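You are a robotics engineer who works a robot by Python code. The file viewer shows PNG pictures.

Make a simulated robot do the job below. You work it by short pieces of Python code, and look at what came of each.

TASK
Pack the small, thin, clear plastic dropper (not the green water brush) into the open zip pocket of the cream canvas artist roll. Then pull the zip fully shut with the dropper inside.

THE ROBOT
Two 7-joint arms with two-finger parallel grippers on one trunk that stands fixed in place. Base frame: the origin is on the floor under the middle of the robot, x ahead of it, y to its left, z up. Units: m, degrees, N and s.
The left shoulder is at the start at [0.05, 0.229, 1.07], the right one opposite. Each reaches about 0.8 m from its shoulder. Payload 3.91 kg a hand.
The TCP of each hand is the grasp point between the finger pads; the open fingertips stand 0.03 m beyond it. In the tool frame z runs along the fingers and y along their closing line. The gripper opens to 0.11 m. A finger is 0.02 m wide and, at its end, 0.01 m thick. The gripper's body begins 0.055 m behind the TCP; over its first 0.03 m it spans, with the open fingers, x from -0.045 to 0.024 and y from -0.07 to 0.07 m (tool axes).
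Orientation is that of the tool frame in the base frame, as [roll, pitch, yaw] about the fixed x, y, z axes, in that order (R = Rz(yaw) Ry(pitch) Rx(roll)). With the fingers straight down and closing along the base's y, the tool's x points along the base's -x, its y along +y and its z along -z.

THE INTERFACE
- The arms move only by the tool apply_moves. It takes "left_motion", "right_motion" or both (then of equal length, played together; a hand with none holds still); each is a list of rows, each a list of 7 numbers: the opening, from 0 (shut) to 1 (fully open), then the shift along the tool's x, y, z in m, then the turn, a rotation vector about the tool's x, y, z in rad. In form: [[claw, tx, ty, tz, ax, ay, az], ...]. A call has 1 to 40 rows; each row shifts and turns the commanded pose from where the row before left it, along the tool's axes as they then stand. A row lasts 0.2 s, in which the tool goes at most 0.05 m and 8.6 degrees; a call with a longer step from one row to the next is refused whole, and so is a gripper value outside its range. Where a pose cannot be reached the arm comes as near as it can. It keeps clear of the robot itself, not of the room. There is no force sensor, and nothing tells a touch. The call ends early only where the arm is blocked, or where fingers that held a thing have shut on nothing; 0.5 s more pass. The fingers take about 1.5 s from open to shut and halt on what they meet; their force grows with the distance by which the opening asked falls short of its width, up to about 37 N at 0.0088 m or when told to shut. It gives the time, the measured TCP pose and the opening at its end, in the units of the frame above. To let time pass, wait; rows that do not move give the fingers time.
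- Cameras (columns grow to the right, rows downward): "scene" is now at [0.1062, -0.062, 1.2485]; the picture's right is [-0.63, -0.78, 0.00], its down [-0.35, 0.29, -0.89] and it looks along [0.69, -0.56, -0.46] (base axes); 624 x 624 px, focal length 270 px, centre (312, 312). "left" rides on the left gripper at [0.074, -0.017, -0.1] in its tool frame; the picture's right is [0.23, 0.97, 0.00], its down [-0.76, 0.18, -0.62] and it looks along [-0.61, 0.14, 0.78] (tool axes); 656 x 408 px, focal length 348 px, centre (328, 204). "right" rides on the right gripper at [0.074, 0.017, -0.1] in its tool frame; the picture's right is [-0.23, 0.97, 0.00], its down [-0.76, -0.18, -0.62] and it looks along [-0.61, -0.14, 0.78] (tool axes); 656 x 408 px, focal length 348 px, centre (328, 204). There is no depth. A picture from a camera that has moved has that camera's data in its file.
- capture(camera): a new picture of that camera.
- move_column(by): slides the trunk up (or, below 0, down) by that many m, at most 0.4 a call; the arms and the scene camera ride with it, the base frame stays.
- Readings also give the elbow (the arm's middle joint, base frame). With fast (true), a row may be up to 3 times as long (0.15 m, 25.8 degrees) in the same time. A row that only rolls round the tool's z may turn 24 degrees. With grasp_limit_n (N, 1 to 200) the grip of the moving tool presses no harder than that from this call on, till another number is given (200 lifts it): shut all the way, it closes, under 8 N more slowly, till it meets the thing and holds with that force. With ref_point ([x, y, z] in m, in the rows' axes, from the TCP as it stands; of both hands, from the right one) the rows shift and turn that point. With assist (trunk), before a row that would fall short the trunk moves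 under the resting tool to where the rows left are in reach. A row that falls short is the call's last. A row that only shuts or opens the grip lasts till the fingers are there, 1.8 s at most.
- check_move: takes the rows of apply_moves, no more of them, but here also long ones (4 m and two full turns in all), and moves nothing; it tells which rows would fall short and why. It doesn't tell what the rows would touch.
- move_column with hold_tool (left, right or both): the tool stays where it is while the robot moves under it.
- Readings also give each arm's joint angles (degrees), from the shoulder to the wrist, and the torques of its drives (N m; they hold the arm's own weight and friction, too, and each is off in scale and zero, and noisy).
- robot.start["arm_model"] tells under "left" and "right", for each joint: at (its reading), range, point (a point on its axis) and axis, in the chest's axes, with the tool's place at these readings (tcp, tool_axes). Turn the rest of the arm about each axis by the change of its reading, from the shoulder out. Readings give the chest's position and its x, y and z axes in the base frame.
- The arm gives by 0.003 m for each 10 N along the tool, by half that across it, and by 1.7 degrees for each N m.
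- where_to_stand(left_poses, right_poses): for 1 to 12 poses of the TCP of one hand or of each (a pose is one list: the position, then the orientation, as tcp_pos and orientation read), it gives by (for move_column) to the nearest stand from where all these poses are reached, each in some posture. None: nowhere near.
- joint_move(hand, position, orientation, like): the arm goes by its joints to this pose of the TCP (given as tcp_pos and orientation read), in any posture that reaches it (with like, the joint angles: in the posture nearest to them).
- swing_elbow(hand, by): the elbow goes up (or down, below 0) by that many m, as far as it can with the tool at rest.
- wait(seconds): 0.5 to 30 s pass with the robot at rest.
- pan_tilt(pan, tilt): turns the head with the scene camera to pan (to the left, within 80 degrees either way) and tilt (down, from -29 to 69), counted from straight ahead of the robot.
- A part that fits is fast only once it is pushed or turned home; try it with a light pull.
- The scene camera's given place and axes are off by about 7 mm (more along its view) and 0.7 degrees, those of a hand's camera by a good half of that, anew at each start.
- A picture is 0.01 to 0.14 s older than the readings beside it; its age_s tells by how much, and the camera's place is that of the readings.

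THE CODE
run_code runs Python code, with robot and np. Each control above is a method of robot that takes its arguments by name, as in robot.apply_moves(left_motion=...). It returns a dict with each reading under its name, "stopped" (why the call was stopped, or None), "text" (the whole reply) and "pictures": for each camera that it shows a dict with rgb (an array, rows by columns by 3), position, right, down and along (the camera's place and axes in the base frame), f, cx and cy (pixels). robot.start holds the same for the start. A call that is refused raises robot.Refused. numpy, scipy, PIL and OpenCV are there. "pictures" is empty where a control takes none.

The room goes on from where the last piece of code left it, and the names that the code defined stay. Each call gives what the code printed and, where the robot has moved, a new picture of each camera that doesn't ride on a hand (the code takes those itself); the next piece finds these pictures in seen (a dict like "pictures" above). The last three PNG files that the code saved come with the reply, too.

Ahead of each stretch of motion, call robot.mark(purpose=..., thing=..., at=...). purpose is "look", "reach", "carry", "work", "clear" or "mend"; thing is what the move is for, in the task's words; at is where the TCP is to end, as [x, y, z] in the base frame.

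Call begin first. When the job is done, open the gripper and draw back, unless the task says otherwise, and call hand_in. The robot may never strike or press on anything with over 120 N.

Request:
begin()

```text
The code runs in /workdir/runs/start0.
time_s: 0.0
left_tcp_pos: [0.4797, -0.0294, 1.0426]
left_orientation: [-180.0, 0.0, -180.0]
left_opening: 0.1099
left_joint angles: [95.3, 0.8, -65.1, 68.4, 85.6, -115.2, 67.8]
left_joint torques: [21.34, -0.45, 4.7, 0.4, -0.02, -0.01, 0.03]
left_elbow: [0.361, 0.2159, 1.1062]
right_tcp_pos: [0.2945, -0.3798, 0.9391]
right_orientation: [180.0, -0.1, -179.9]
right_opening: 0.1098
right_joint angles: [-9.2, 80.4, 27.5, 130.2, 94.5, -110.0, 37.9]
right_joint torques: [4.77, 9.16, 5.22, -0.45, 0.03, 0.03, -0.01]
right_elbow: [0.0622, -0.535, 1.0247]
trunk travel left (down, up): [-0.29, 0.213]
chest position: [0.0004, 0.0001, 1.0702]
chest axes: [[1.0, 0.0002, 0.0], [-0.0002, 1.0, 0.0], [0.0, 0.0, 1.0]]
head pan, tilt: [-38.9, 27.1]
at 0 s; pictures: scene
```

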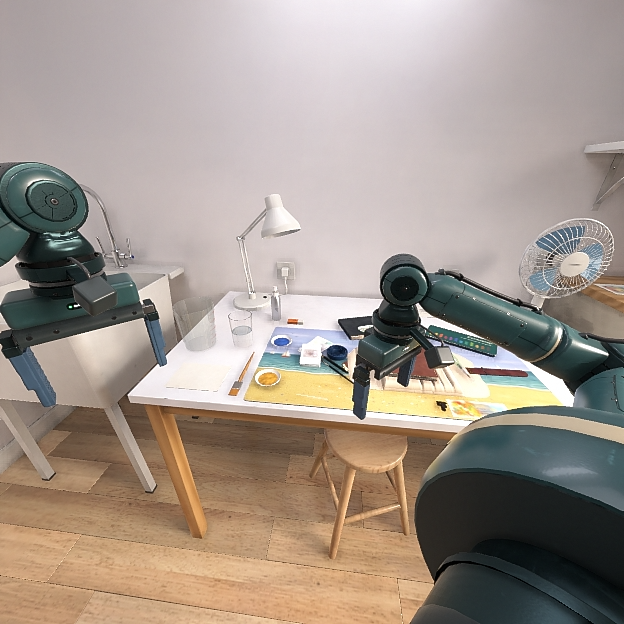

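```python
from PIL import Image
import json
print(robot.start.keys())
print(robot.start['arm_model'])
def save(p,name,scale=1,box=None):
    im=Image.fromarray(p['rgb'])
    if box: im=im.crop(box)
    if scale!=1: im=im.resize((int(im.width*scale),int(im.height*scale)),Image.LANCZOS)
    im.save(name)
P={}
for c in ['scene','left','right']:
    r=robot.capture(camera=c)
    P[c]=r['pictures'][c]
    print(c,{k:v for k,v in P[c].items() if k!='rgb'})
print(r.keys())
save(P['scene'],'s.png',4,(300,280,600,450))
save(P['left'],'l.png',1.5)
save(P['right'],'r.png',2)
```

```text
dict_keys(['stopped', 'text', 'time_s', 'left_tcp_pos', 'left_orientation', 'left_opening', 'left_joint angles', 'left_joint torques', 'left_elbow', 'right_tcp_pos', 'right_orientation', 'right_opening', 'right_joint angles', 'right_joint torques', 'right_elbow', 'trunk travel left (down, up)', 'chest position', 'chest axes', 'head pan, tilt', 'pictures', 'arm_model'])
{'left': {'at': [95.29, 0.79, -65.09, 68.35, 85.63, -115.17, 67.79], 'range': [[-66.0, 170.0], [-23.0, 147.0], [-147.0, 147.0], [2.0, 144.0], [-164.0, 164.0], [-115.0, 115.0], [-172.0, 172.0]], 'point': [[0.05, 0.1646, 0.0], [0.05, 0.229, 0.0], [0.1426, 0.2303, 0.0086], [0.3581, 0.2151, 0.037], [0.4097, 0.1417, 0.0764], [0.4797, -0.0293, 0.1631], [0.4796, -0.0293, 0.1081]], 'axis': [[0.0, -1.0, 0.0], [-0.0921, 0.0, 0.9957], [-0.9957, -0.0138, -0.0921], [0.0894, -0.4212, -0.9026], [-0.3428, 0.8378, -0.4249], [-0.9256, -0.3785, 0.0005], [0.0006, -0.0001, 1.0]], 'slides': [False, False, False, False, False, False, False], 'tcp': [0.4795, -0.0292, -0.0269], 'tool_axes': [[-1.0, -0.0006, 0.0006], [-0.0006, 1.0, 0.0001], [-0.0006, 0.0001, -1.0]]}, 'right': {'at': [-9.16, 80.43, 27.48, 130.18, 94.47, -109.97, 37.93], 'range': [[-66.0, 170.0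], [-23.0, 147.0], [-147.0, 147.0], [2.0, 144.0], [-164.0, 164.0], [-115.0, 115.0], [-172.0, 172.0]], 'point': [[0.05, -0.1646, 0.0], [0.05, -0.229, 0.0], [0.0475, -0.3207, -0.0153], [0.0608, -0.5362, -0.0447], [0.1438, -0.4968, -0.0105], [0.2951, -0.379, 0.0591], [0.2951, -0.379, 0.0041]], 'axis': [[0.0, -1.0, 0.0], [-0.9872, 0.0, 0.1592], [-0.0265, -0.9861, -0.164], [-0.3163, -0.1474, 0.9371], [0.7415, 0.5777, 0.3412], [0.6145, -0.7889, 0.0002], [-0.0001, -0.0004, -1.0]], 'slides': [False, False, False, False, False, False, False], 'tcp': [0.295, -0.379, -0.1309], 'tool_axes': [[-1.0, 0.0002, 0.0001], [0.0002, 1.0, -0.0004], [-0.0001, -0.0004, -1.0]]}}
scene {'position': array([ 0.1062, -0.062 ,  1.2485]), 'right': array([-0.628 , -0.7782,  0.    ]), 'down': array([-0.3546,  0.2862, -0.8902]), 'along': array([ 0.6927, -0.5591, -0.4556]), 'f': 269.5, 'cx': 312.0, 'cy': 312.0, 'age_s': 0.022}
left {'position': array([ 0.4062, -0.0476,  1.1427]), 'right': array([-0.2265,  0.974 ,  0.0016]), 'down': array([0.762 , 0.1762, 0.6231]), 'along': array([ 0.6066,  0.1424, -0.7821]), 'f': 347.7, 'cx': 328.0, 'cy': 204.0, 'age_s': 0.032}
right {'position': array([ 0.2215, -0.3612,  1.0404]), 'right': array([ 0.2287,  0.9735, -0.0022]), 'down': array([ 0.7614, -0.1775,  0.6236]), 'along': array([ 0.6066, -0.1443, -0.7818]), 'f': 347.7, 'cx': 328.0, 'cy': 204.0, 'age_s': 0.032}
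dict_keys(['stopped', 'text', 'taken', 'pictures'])
at 0 s; pictures: s.png, l.png, r.png
```

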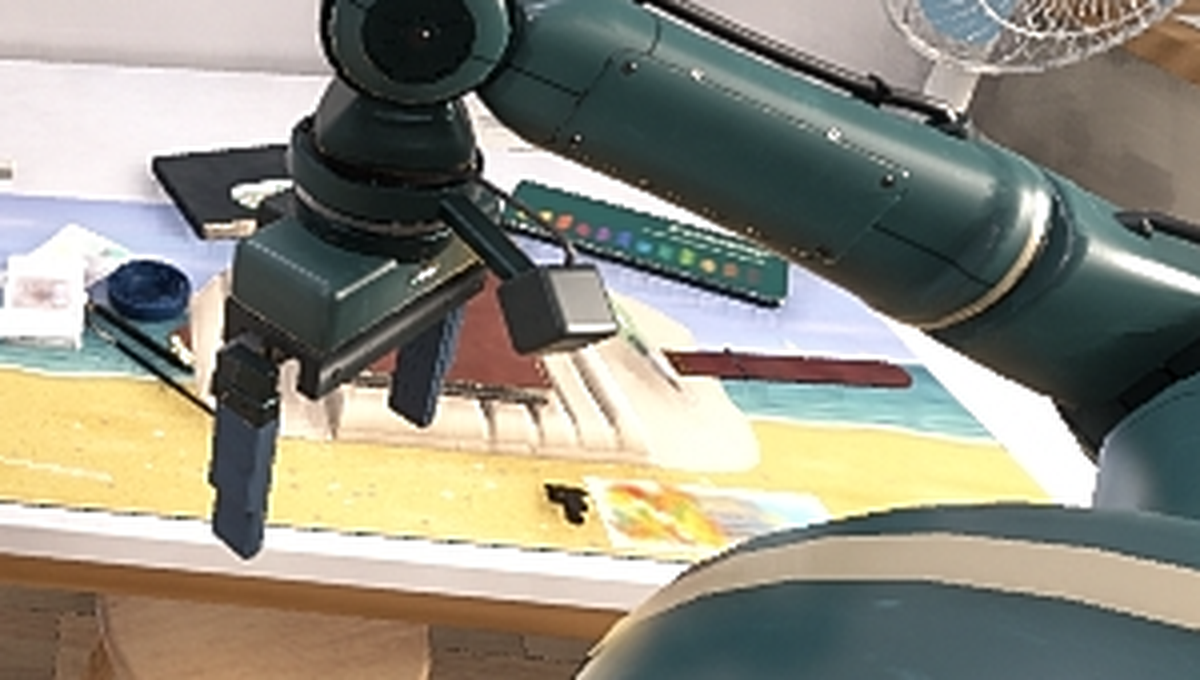

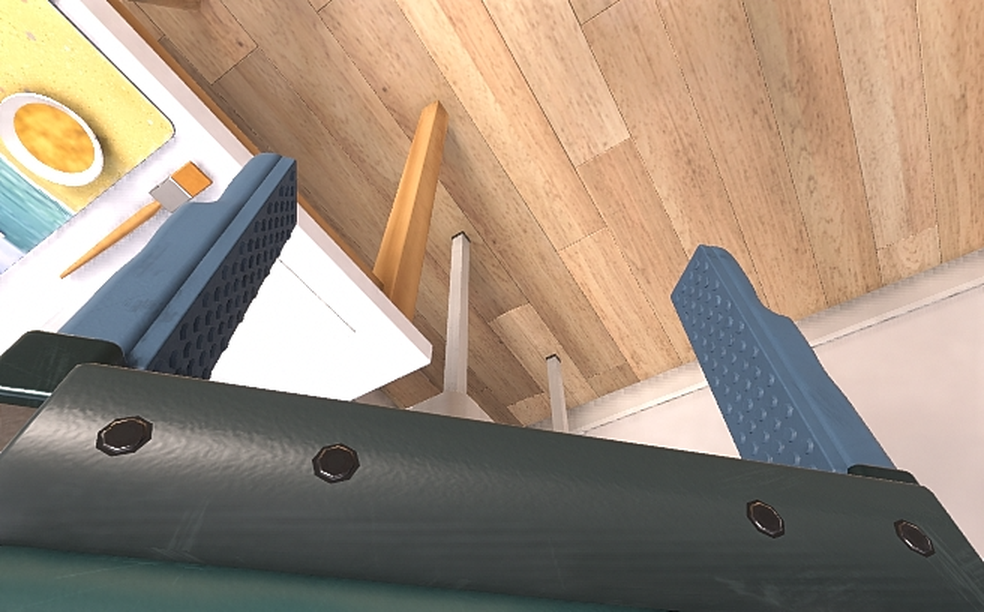

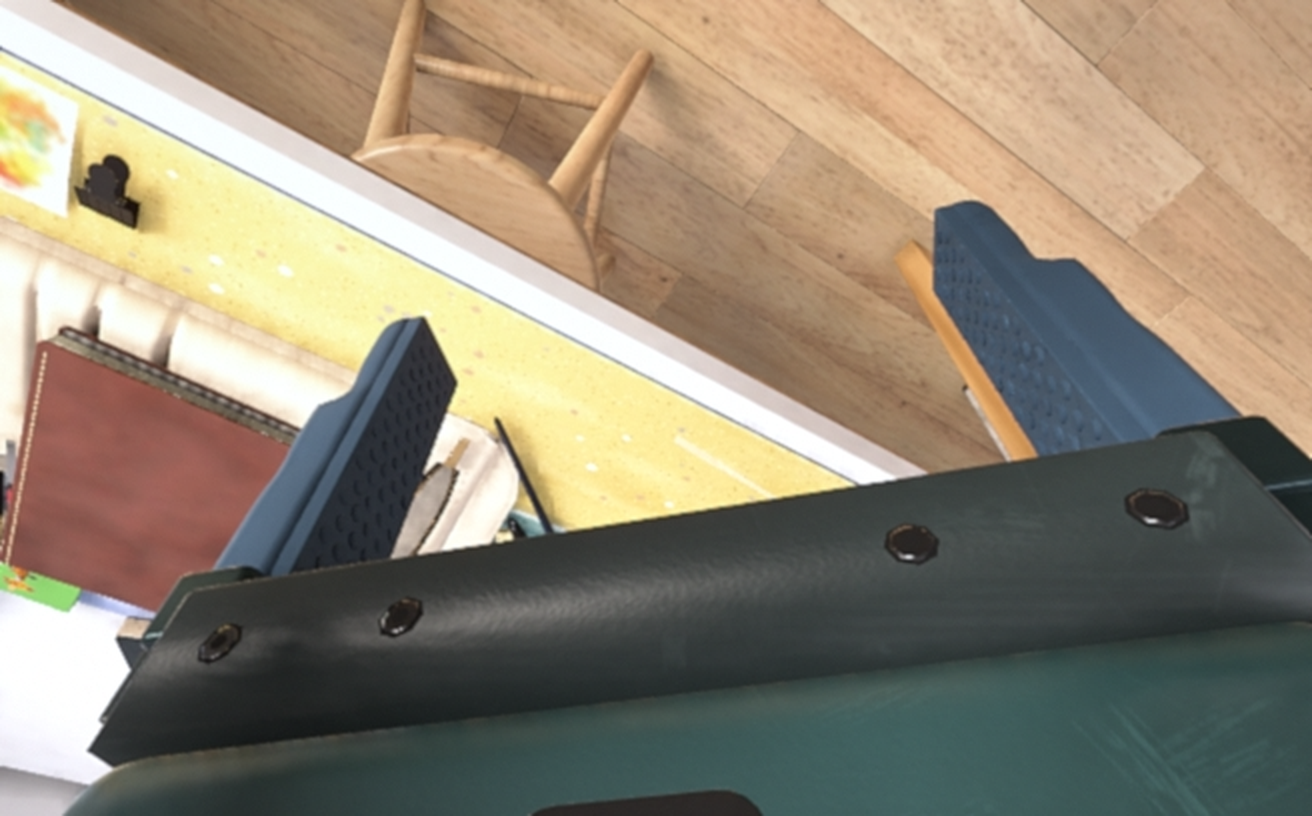

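```python
import cv2
from scipy.spatial.transform import Rotation as Rot
np.set_printoptions(precision=4,suppress=True)
def ray(p,u,v):
    d=p['along']+p['right']*(u-p['cx'])/p['f']+p['down']*(v-p['cy'])/p['f']
    return np.array(p['position']),d/np.linalg.norm(d)
def tri(*obs):
    A=np.zeros((3,3));b=np.zeros(3);rs=[]
    for p,u,v in obs:
        o,d=ray(p,u,v);M=np.eye(3)-np.outer(d,d);A+=M;b+=M@o;rs.append((o,M))
    x=np.linalg.solve(A,b)
    return x,[round(float(np.linalg.norm(M@(x-o))),4) for o,M in rs]
def onz(p,u,v,z):
    o,d=ray(p,u,v);return o+d*(z-o[2])/d[2]
def proj(p,X):
    d=np.asarray(X)-p['position'];z=d@p['along']
    return np.stack([p['cx']+p['f']*(d@p['right'])/z,p['cy']+p['f']*(d@p['down'])/z],-1)
print(tri((P['scene'],442,405.5),(P['right'],55,96)))
print(tri((P['scene'],268,378),(P['left'],35,92)))
print(tri((P['scene'],128,396),(P['left'],287,230)))
print(tri((P['scene'],243.5,400),(P['left'],117,88)))
save(P['scene'],'s.png',4,(120,260,400,440))
```

```text
(array([ 0.2838, -0.6275,  0.7335]), [0.0032, 0.0032])
(array([ 0.6137, -0.323 ,  0.7689]), [0.0032, 0.0032])
(array([ 0.7334, -0.0261,  0.7938]), [0.0022, 0.0022])
(array([ 0.5963, -0.2426,  0.7546]), [0.0034, 0.0034])
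at 0 s; pictures: s.png
```

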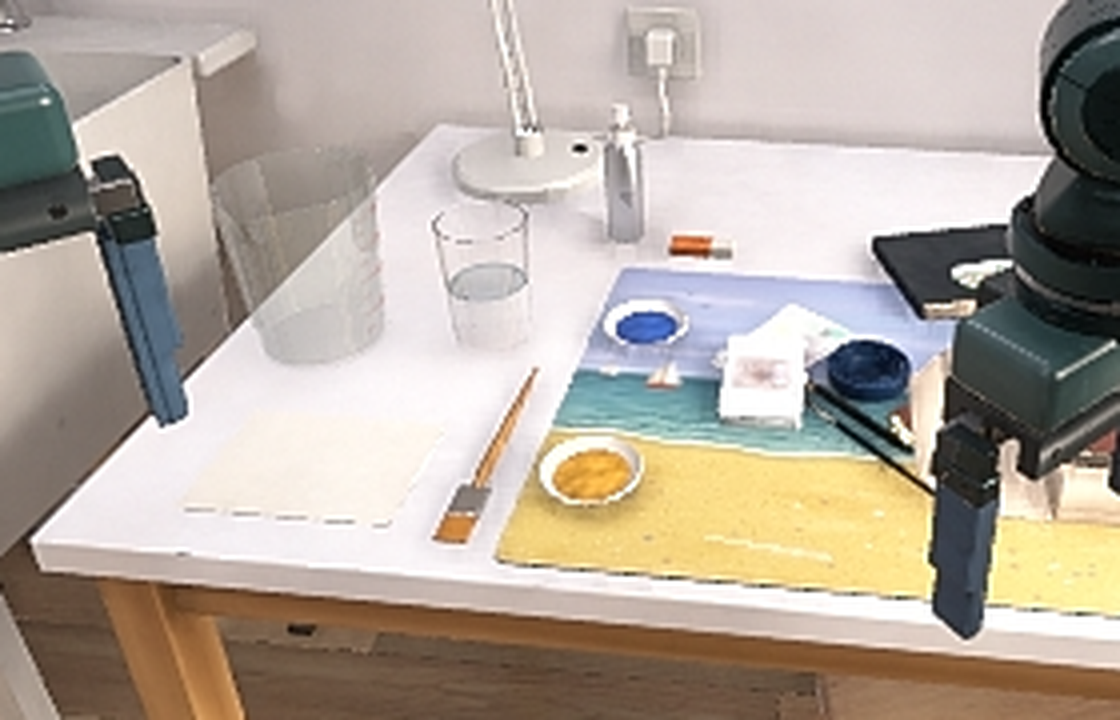

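```python
def ortho(p,z,c,ang,w,h,res):
    # picture up = direction ang (deg) in base xy
    a=np.radians(ang);up=np.array([np.cos(a),np.sin(a),0]);rt=np.array([np.sin(a),-np.cos(a),0])
    W,H=int(w/res),int(h/res)
    uu,vv=np.meshgrid((np.arange(W)-W/2)*res,(H/2-np.arange(H))*res)
    X=np.array([c[0],c[1],z])+uu[...,None]*rt+vv[...,None]*up
    q=proj(p,X).astype(np.float32)-0.5
    return cv2.remap(p['rgb'],q[...,0],q[...,1],cv2.INTER_CUBIC)
a=onz(P['scene'],128,396,0.745);b=onz(P['scene'],460,426,0.745);print(a,b,np.degrees(np.arctan2(*(b-a)[1::-1])))
Image.fromarray(ortho(P['scene'],0.745,(0.56,-0.65),-39,1.3,0.8,0.001)).save('o1.png')
Image.fromarray(ortho(P['right'],0.745,(0.56,-0.65),-39,1.3,0.8,0.001)).save('o2.png')
save(P['right'],'r.png',5,(180,180,420,300))
print(onz(P['scene'],297,394.5,0.745),onz(P['scene'],328,399.5,0.745),onz(P['right'],338,219,0.745))
print(tri((P['scene'],328,399.5),(P['right'],338,219)))
```

```text
[ 0.8006 -0.0198  0.745 ] [ 0.2259 -0.5856  0.745 ] -135.44543524944257
[ 0.5343 -0.3581  0.745 ] [ 0.4715 -0.4085  0.745 ] [ 0.4743 -0.4097  0.745 ]
(array([ 0.4732, -0.4094,  0.7446]), [0.0011, 0.0011])
at 0 s; pictures: o1.png, o2.png, r.png
```

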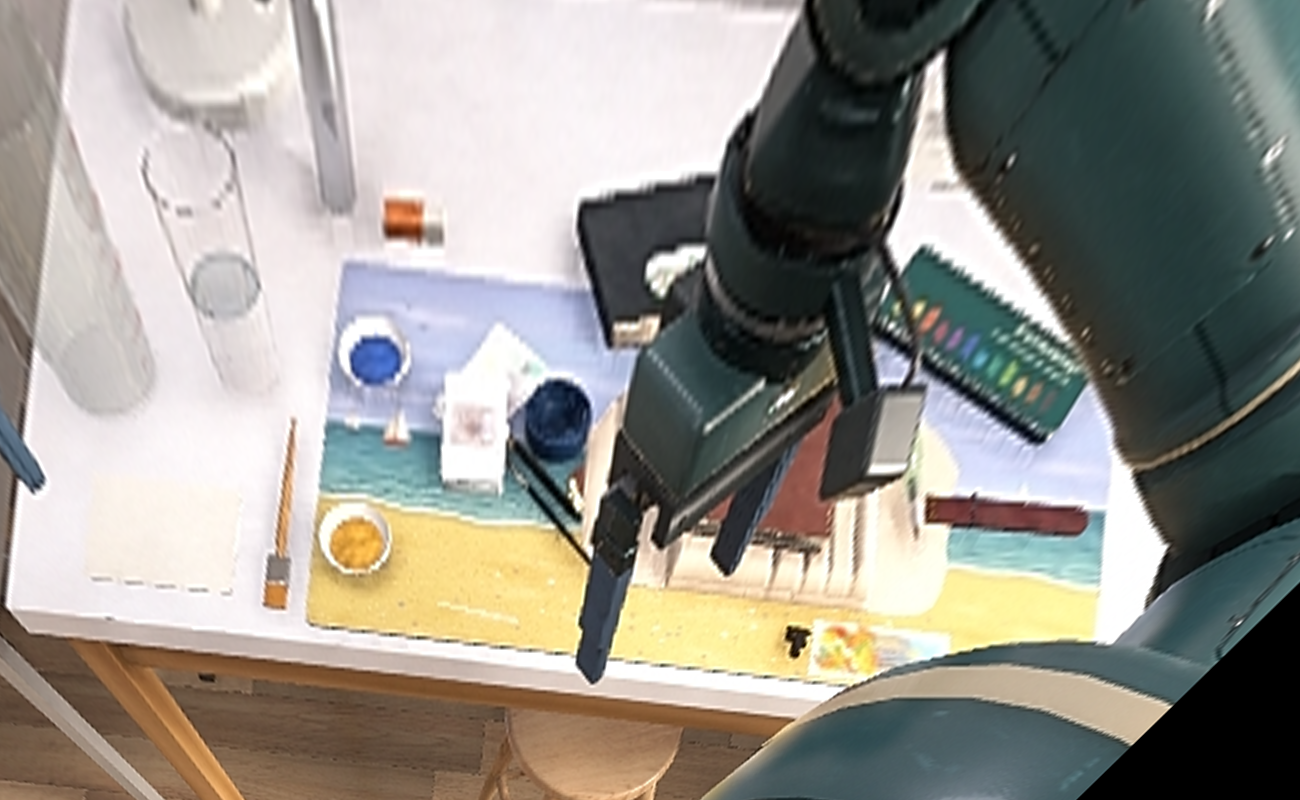

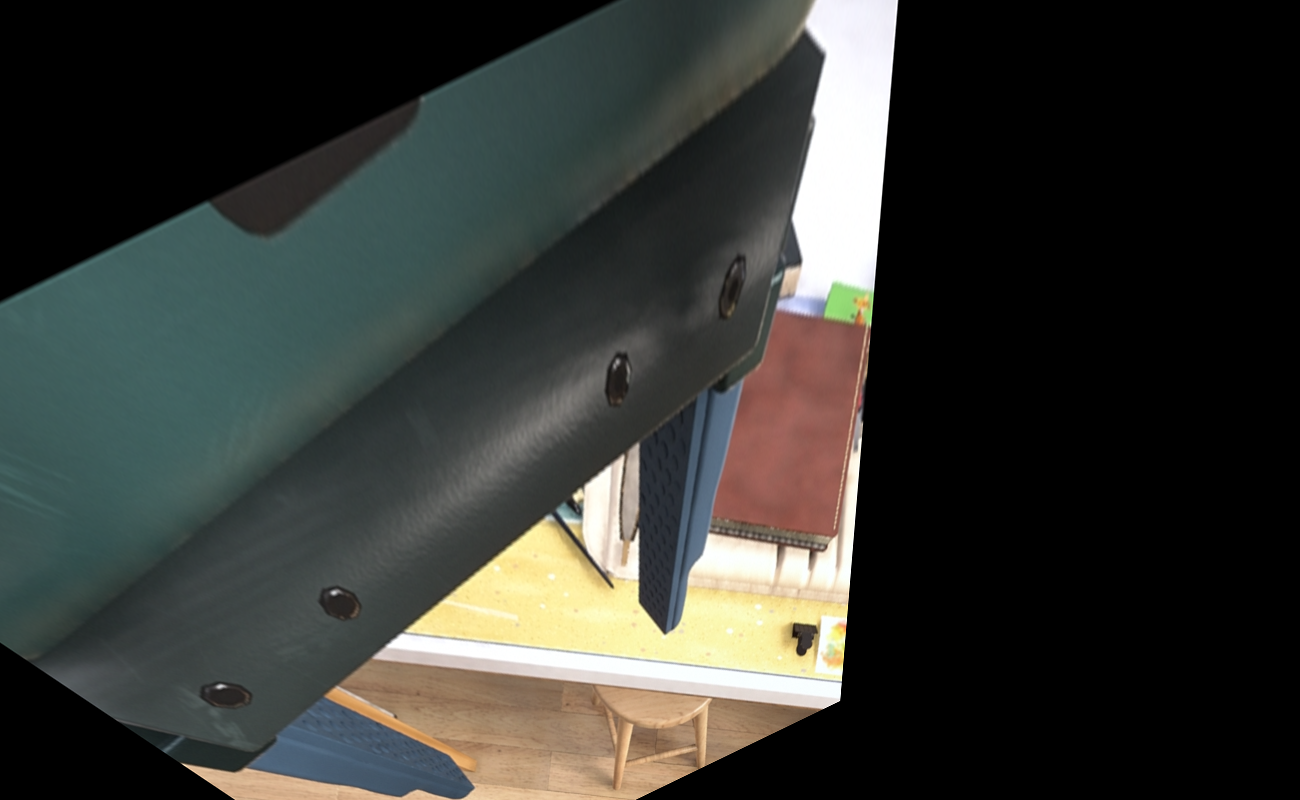

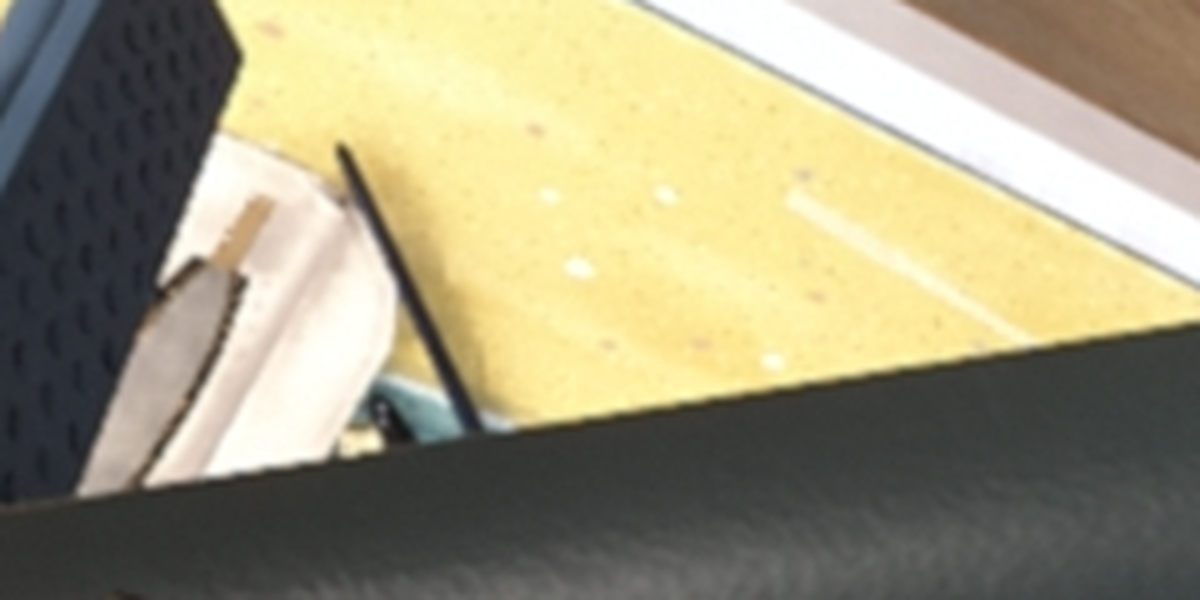

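```python
for n,(u,v) in dict(tabend=(232.5,220),tabroot=(224.5,232.5),openL=(205,254),openR=(220,259),last=(202,278)).items():
    print(n,onz(P['right'],u,v,0.76))
def Rof(o): return Rot.from_euler('xyz',o,degrees=True).as_matrix()
def Rdown(yaw,tilt=0,roll=0):
    # yaw: turn about base z from the start orientation; tilt about tool y
    return Rot.from_euler('z',yaw,degrees=True).as_matrix()@np.diag([-1.,1,-1])@Rot.from_euler('y',tilt,degrees=True).as_matrix()@Rot.from_euler('x',roll,degrees=True).as_matrix()
S=robot.start
R0=Rof(S['right_orientation']);p0=np.array(S['right_tcp_pos'])
camT={k:R0.T@P['right'][k] for k in ['right','down','along']};camT['position']=R0.T@(P['right']['position']-p0)
print(camT)
def camat(p,R):
    d={k:R@camT[k] for k in ['right','down','along']};d['position']=np.array(p)+R@camT['position'];d.update(f=347.7,cx=328,cy=204);return d
pts=np.array([[0.43,-0.52,0.76],[0.49,-0.58,0.76],[0.56,-0.65,0.76],[0.473,-0.409,0.745],[0.534,-0.358,0.745]])
for p,y in [((0.38,-0.39,0.93),5),((0.40,-0.42,0.93),5),((0.42,-0.43,0.92),10),((0.44,-0.44,0.91),10),((0.45,-0.42,0.91),20),((0.49,-0.39,0.85),39)]:
    print(p,y,proj(camat(p,Rdown(y)),pts).round().tolist())
```

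```text
tabend [ 0.4372 -0.5176  0.76  ]
tabroot [ 0.4523 -0.5335  0.76  ]
openL [ 0.4791 -0.5698  0.76  ]
openR [ 0.491  -0.5563  0.76  ]
last [ 0.5181 -0.5925  0.76  ]
{'right': array([-0.2304,  0.9731,  0.0018]), 'down': array([-0.76  , -0.1788, -0.6249]), 'along': array([-0.6077, -0.1454,  0.7807]), 'position': array([ 0.0731,  0.0187, -0.1012])}
(0.38, -0.39, 0.93) 5 [[187.0, 138.0], [153.0, 200.0], [123.0, 255.0], [321.0, 156.0], [379.0, 200.0]]
(0.4, -0.42, 0.93) 5 [[212.0, 112.0], [174.0, 180.0], [140.0, 240.0], [351.0, 132.0], [408.0, 181.0]]
(0.42, -0.43, 0.92) 10 [[208.0, 81.0], [158.0, 154.0], [115.0, 219.0], [355.0, 118.0], [409.0, 175.0]]
(0.44, -0.44, 0.91) 10 [[210.0, 56.0], [157.0, 138.0], [111.0, 209.0], [369.0, 99.0], [425.0, 162.0]]
(0.45, -0.42, 0.91) 20 [[176.0, 13.0], [105.0, 93.0], [43.0, 164.0], [337.0, 90.0], [385.0, 163.0]]
(0.49, -0.39, 0.85) 39 [[77.0, -196.0], [-84.0, -95.0], [-229.0, -5.0], [309.0, 45.0], [341.0, 164.0]]
at 0 s; pictures: none, as the robot has not moved
```

```python
cur=dict(p=p0.copy(),R=R0.copy(),g=1.0)
last=S
def rows_from(poses,start=None):
    st=start or cur
    p,R=st['p'],st['R'];rows=[]
    for (q,Q,g) in poses:
        rows.append([float(np.clip(g,0,1))]+[float(x) for x in R.T@(q-p)]+[float(x) for x in Rot.from_matrix(R.T@Q).as_rotvec()])
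        p,R=q,Q
    return rows
def line(p1,R1,g1,n,start=None,ease=True):
    st=start or cur
    p1=np.array(p1,float);rv=Rot.from_matrix(st['R'].T@R1).as_rotvec();out=[]
    for i in range(1,n+1):
        s=i/n
        if ease: s=0.5*s+0.5*(3*s*s-2*s**3)
        out.append((st['p']+(p1-st['p'])*s,st['R']@Rot.from_rotvec(rv*s).as_matrix(),st['g']+(g1-st['g'])*i/n))
    return out
def report(r):
    print('stopped',r['stopped'],'t',r['time_s'],'pos',r['right_tcp_pos'],'ori',r['right_orientation'],'open',r['right_opening'])
    print(' joints',r['right_joint angles'],'torq',r['right_joint torques'],'elbow',r['right_elbow'],'chest',r['chest position'])
    print(' meas-cmd mm',(np.array(r['right_tcp_pos'])-cur['p'])*1000,'deg',np.degrees(Rot.from_matrix(Rof(r['right_orientation'])@cur['R'].T).as_rotvec()))
def run(poses,**kw):
    global last
    r=robot.apply_moves(right_motion=rows_from(poses),**kw)
    cur.update(p=poses[-1][0].copy(),R=poses[-1][1].copy(),g=poses[-1][2]);last=r
    report(r)
    if r['stopped']: print(r['text'])
    return r
def cap(c='right'): return robot.capture(camera=c)['pictures'][c]
ps=line((0.42,-0.415,0.915),Rdown(14),0.3,8)
print(robot.check_move(right_motion=rows_from(ps))['text'])
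robot.mark(purpose='reach',thing='clear plastic dropper',at=[0.50,-0.387,0.775])
r=run(ps)
print(r['pictures'].keys())
A=cap();save(A,'r.png',2)
```

```text
every row is in reach
stopped None t 2.0 pos [0.4197, -0.4127, 0.9162] ori [179.8, 0.0, -166.1] open 0.0334
 joints [-33.7, 115.1, 25.0, 102.0, 108.8, -75.2, 8.2] torq [9.4, 7.04, 5.65, -1.42, -0.06, 0.01, 0.05] elbow [0.1421, -0.5041, 1.1772] chest [0.0005, 0.0002, 1.0702]
 meas-cmd mm [-0.3  2.3  1.2] deg [ 0.1941  0.0482 -0.1   ]
dict_keys([])
at 2 s; pictures: scene, r.png
```

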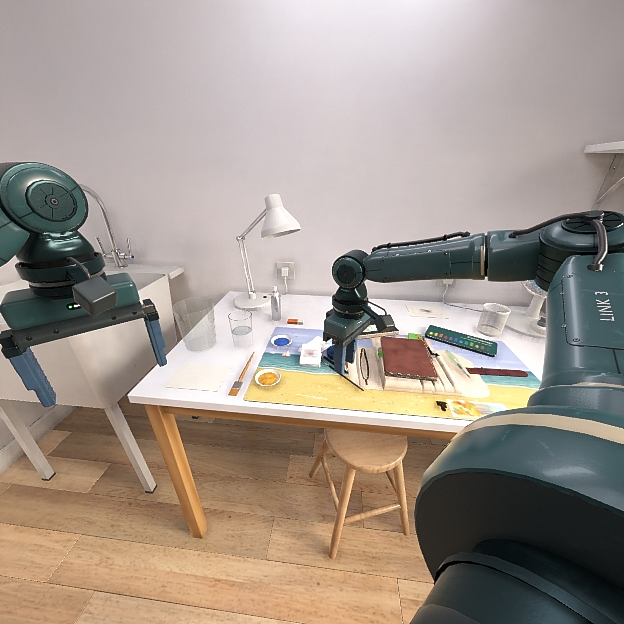

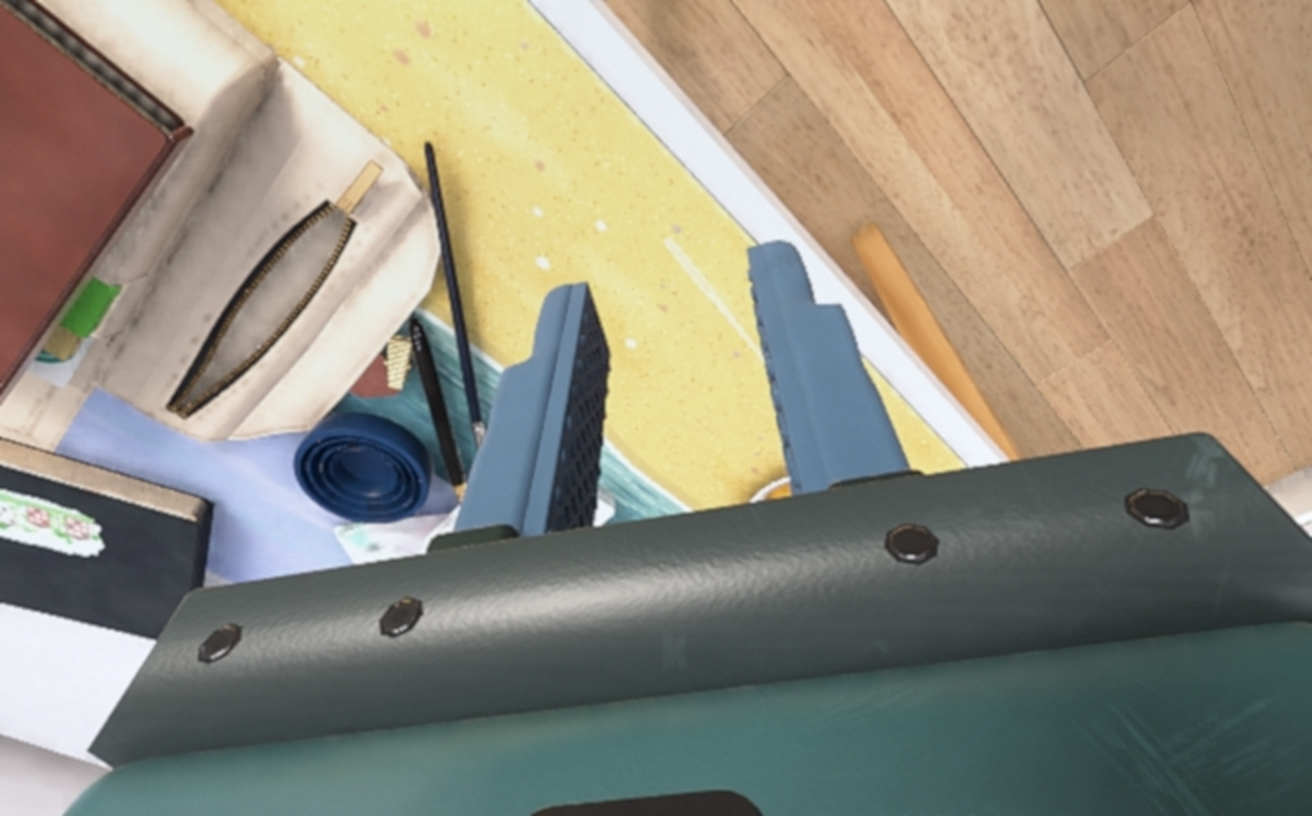

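```python
def avgcap(c='right',n=6):
    ps=[cap(c) for _ in range(n)]
    p=dict(ps[0]);p['rgb']=np.mean([q['rgb'].astype(float) for q in ps],0).round().astype(np.uint8);return p
A=avgcap();SA=avgcap('scene');rA=last
save(A,'r.png',7,(70,60,240,230))
save(SA,'s.png',9,(320,320,450,410))
save(P['right'],'r0.png',10,(180,200,290,290))
```

```text
at 2 s; pictures: r.png, s.png, r0.png
```

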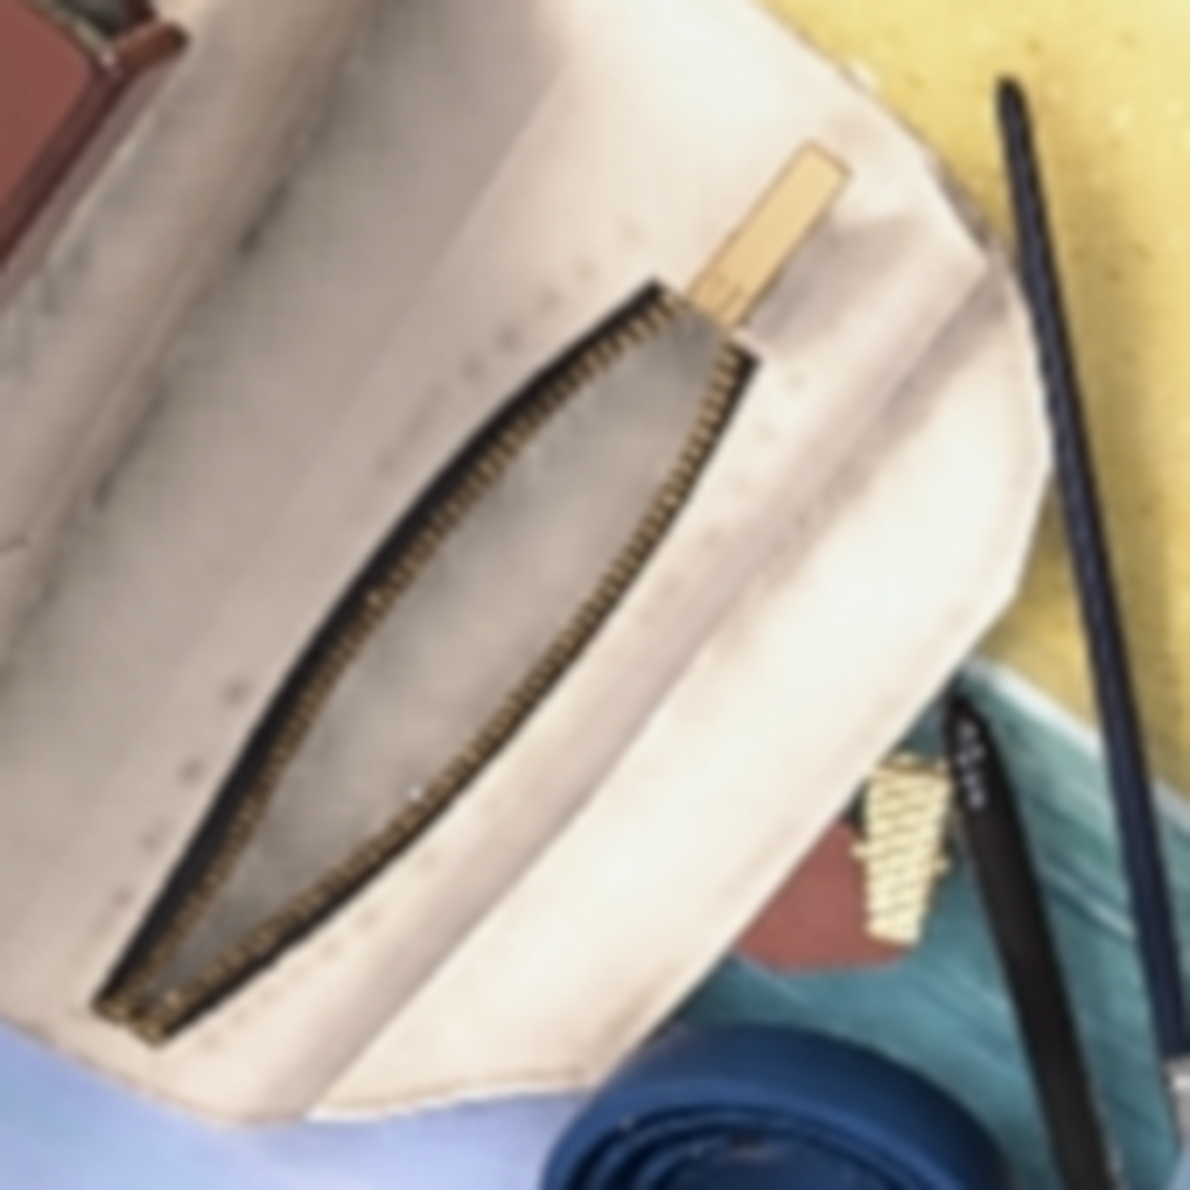

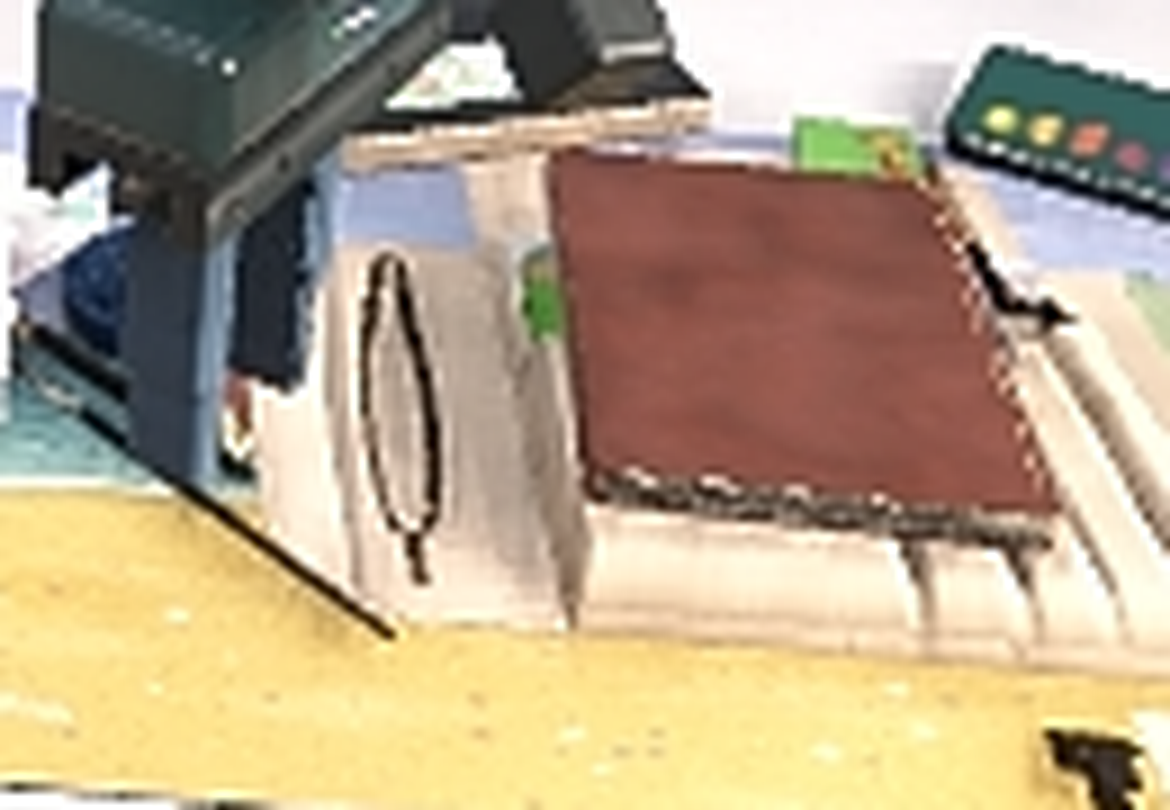

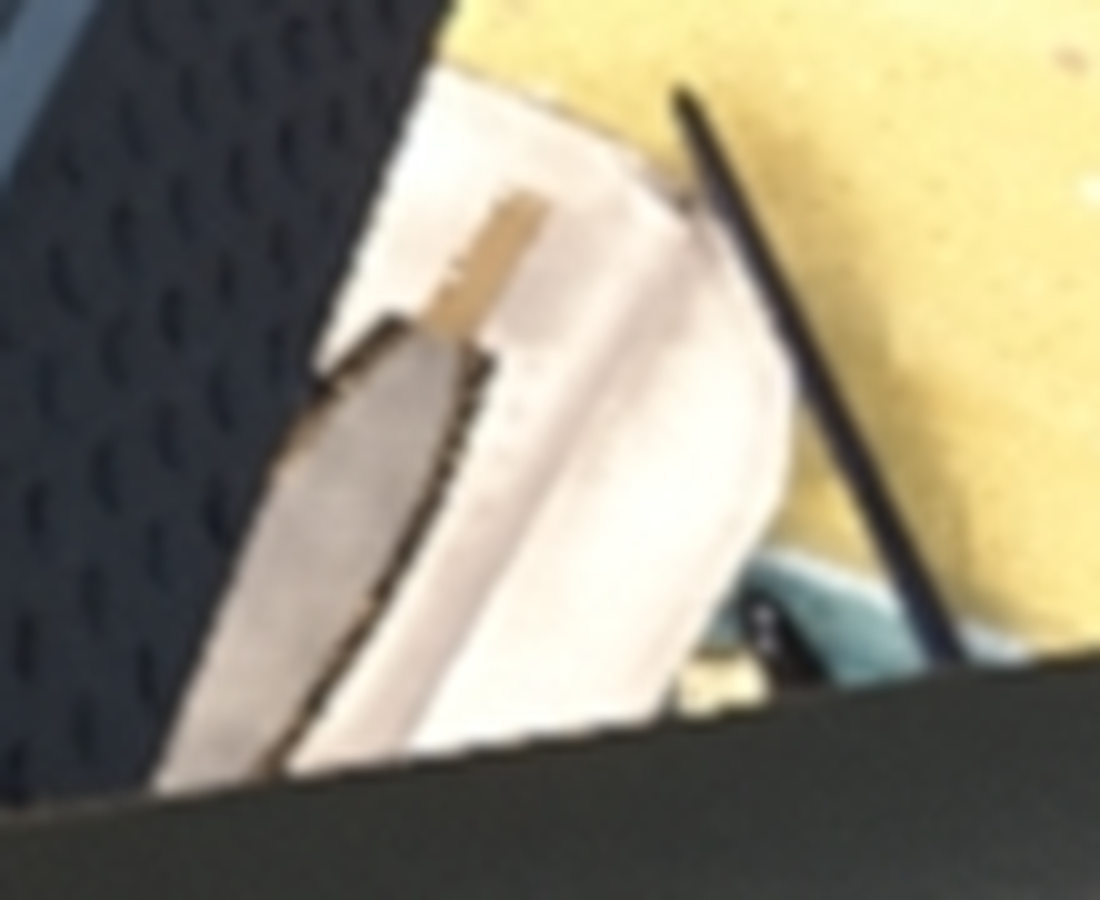

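```python
def zA(u,v): return (A,70+u/7,60+v/7)
def z0(u,v): return (P['right'],180+u/10,200+v/10)
def zS(u,v): return (SA,320+u/9,320+v/9)
print('tabend',tri(zA(829,157),z0(535,195)),tri(zA(829,157),zS(421,583)))
print('tabroot',tri(zA(712,312),z0(445,335)),tri(zA(712,312),zS(413,535)))
print('zipL',tri(zA(655,280),z0(388,313)))
print('zipR',tri(zA(760,360),z0(497,357)))
print('farend',tri(zA(125,1025),zS(386,252)))
print('brush end',tri(zA(1008,78),z0(680,88)),tri(zA(1008,78),zS(395,637)))
print('dot1',tri((A,271.3,131.5),(P['right'],180+579/5,180+267/5)))
print('dot2',tri((A,300.7,112.7),(P['right'],180+666/5,180+195/5)))
print('dot3',tri((A,315.5,171.7),(P['right'],180+772/5,180+361/5)))
print('dot4',tri((A,269,106),(P['right'],180+549/5,180+195/5)))
print('dropper end',tri((A,334.5,120.5),(P['right'],180+790/5,180+196/5)))
def enh(img,lo=1,hi=99):
    x=img.astype(float);o=np.zeros_like(x)
    for c in range(3):
        a,b=np.percentile(x[...,c],[lo,hi]);o[...,c]=(x[...,c]-a)/(b-a+1e-6)
    return (np.clip(o,0,1)*255).astype(np.uint8)
save(A,'r.png',9,(300,100,420,210))
Image.fromarray(ortho(A,0.755,(0.50,-0.58),-45,0.25,0.25,0.00025)).save('o1.png')
```

```text
tabend (array([ 0.4343, -0.5136,  0.7634]), [0.0008, 0.0008]) (array([ 0.438 , -0.5156,  0.7554]), [0.0007, 0.0007])
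tabroot (array([ 0.4513, -0.5308,  0.7632]), [0.0013, 0.0013]) (array([ 0.4581, -0.5359,  0.7487]), [0.0005, 0.0005])
zipL (array([ 0.4488, -0.5371,  0.7607]), [0.0013, 0.0013])
zipR (array([ 0.4578, -0.5281,  0.7607]), [0.0013, 0.0013])
farend (array([ 0.5756, -0.6582,  0.7354]), [0.0007, 0.0007])
brush end (array([ 0.4273, -0.4951,  0.7591]), [0.0011, 0.0011]) (array([ 0.4305, -0.4961,  0.7517]), [0.0005, 0.0005])
dot1 (array([ 0.4775, -0.4585,  0.7538]), [0.0009, 0.0009])
dot2 (array([ 0.4601, -0.4335,  0.7549]), [0.0009, 0.0009])
dot3 (array([ 0.515 , -0.4222,  0.7561]), [0.0009, 0.0009])
dot4 (array([ 0.4554, -0.4586,  0.7536]), [0.0011, 0.0011])
dropper end (array([ 0.4655, -0.4068,  0.7565]), [0.0013, 0.0013])
at 2 s; pictures: r.png, o1.png
```

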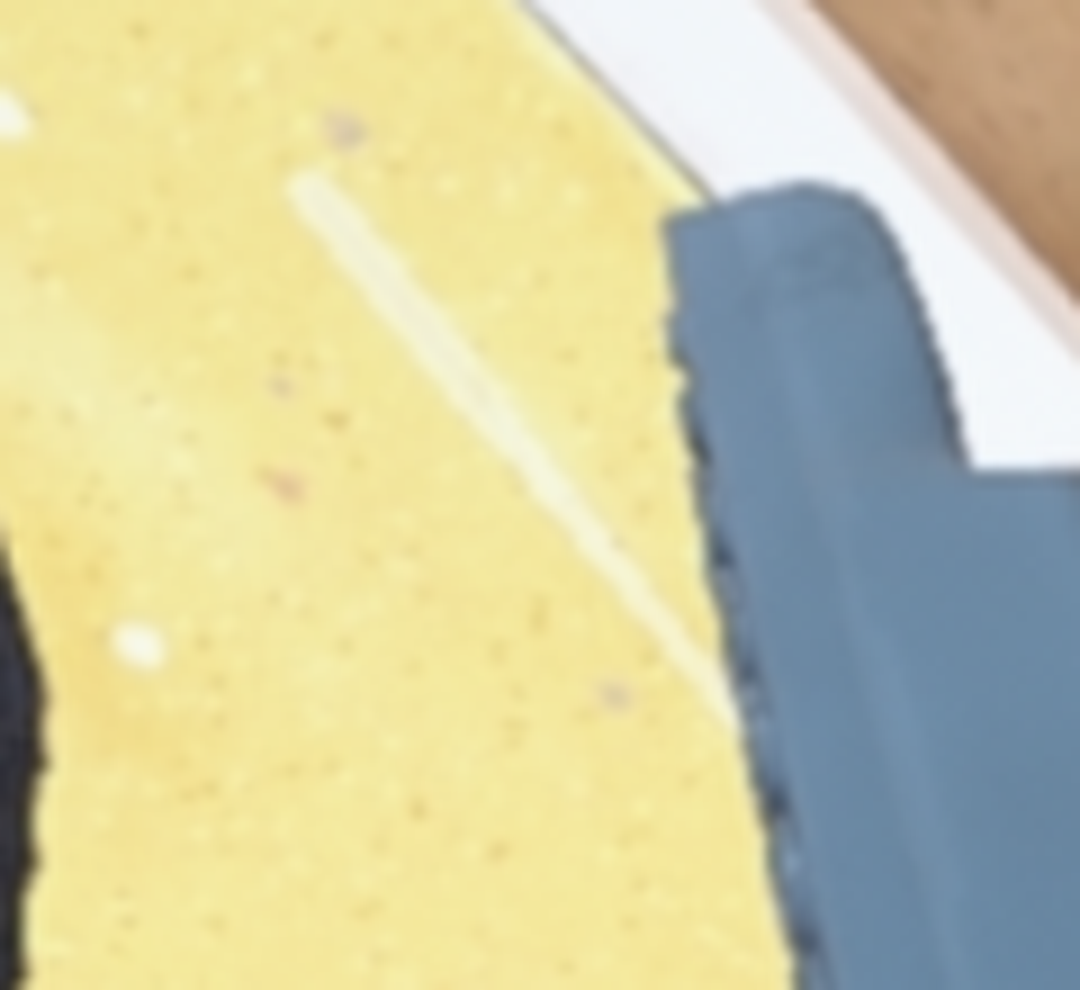

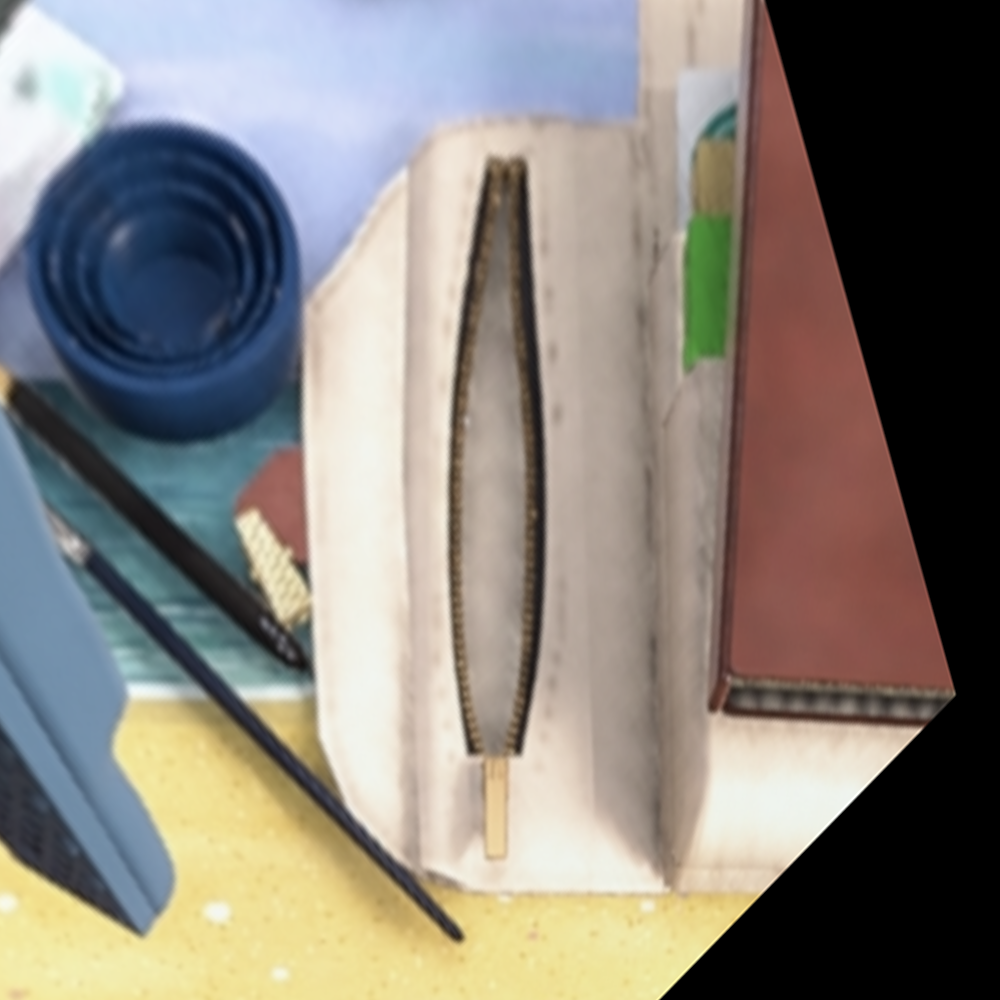

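```python
RA=Rof(rA['right_orientation']);pA=np.array(rA['right_tcp_pos'])
print(RA.T@(A['position']-pA),RA.T@A['right'],RA.T@A['down'],RA.T@A['along'])
d0=onz(A,300+300/9,100+182/9,0.755);d1=onz(A,300+725/9,100+700/9,0.755)
dd=(d1-d0)/np.linalg.norm(d1-d0);print(d0,d1,np.degrees(np.arctan2(dd[1],dd[0])))
M=S['arm_model']['right']
def fk(r):
    q=np.array(r['right_joint angles'])-np.array(M['at'])
    p=np.array(M['tcp']);R=np.array(M['tool_axes']).T
    for i in range(6,-1,-1):
        a=np.array(M['axis'][i]);a/=np.linalg.norm(a);Q=Rot.from_rotvec(a*np.radians(q[i])).as_matrix();o=np.array(M['point'][i])
        p=o+Q@(p-o);R=Q@R
    C=np.array(r['chest axes']).T
    return np.array(r['chest position'])+C@p,C@R
print(fk(S)[0],fk(rA)[0])
g=d0+dd*0.03;yawD=np.degrees(np.arctan2(dd[1],dd[0]))
ps=line((g[0],g[1],0.82),Rdown(yawD),0.25,8)
print(robot.check_move(right_motion=rows_from(ps))['text'])
robot.mark(purpose='reach',thing='clear plastic dropper',at=[float(g[0]),float(g[1]),0.782])
rB=run(ps)
B=avgcap();save(B,'r.png',2)
```

```text
[ 0.0731  0.0174 -0.1001] [-0.2268  0.9739 -0.0009] [-0.7606 -0.1777 -0.6244] [-0.6083 -0.1409  0.7811]
[ 0.4667 -0.4066  0.755 ] [ 0.5222 -0.3624  0.755 ] 38.49675284826201
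[ 0.2952 -0.3787  0.9391] [ 0.4202 -0.4128  0.9159]
every row is in reach
stopped None t 4.1 pos [0.4913, -0.3875, 0.8204] ori [-180.0, -0.3, -141.8] open 0.0273
 joints [-60.8, 129.9, 32.8, 86.3, 113.7, -59.5, -17.8] torq [12.29, 3.73, 5.19, -1.73, 0.05, 0.06, -0.05] elbow [0.2398, -0.4577, 1.1566] chest [0.0004, -0.0, 1.0703]
 meas-cmd mm [1.1416 0.4047 0.4   ] deg [-0.1861  0.2353 -0.2968]
at 4 s; pictures: scene, r.png
```

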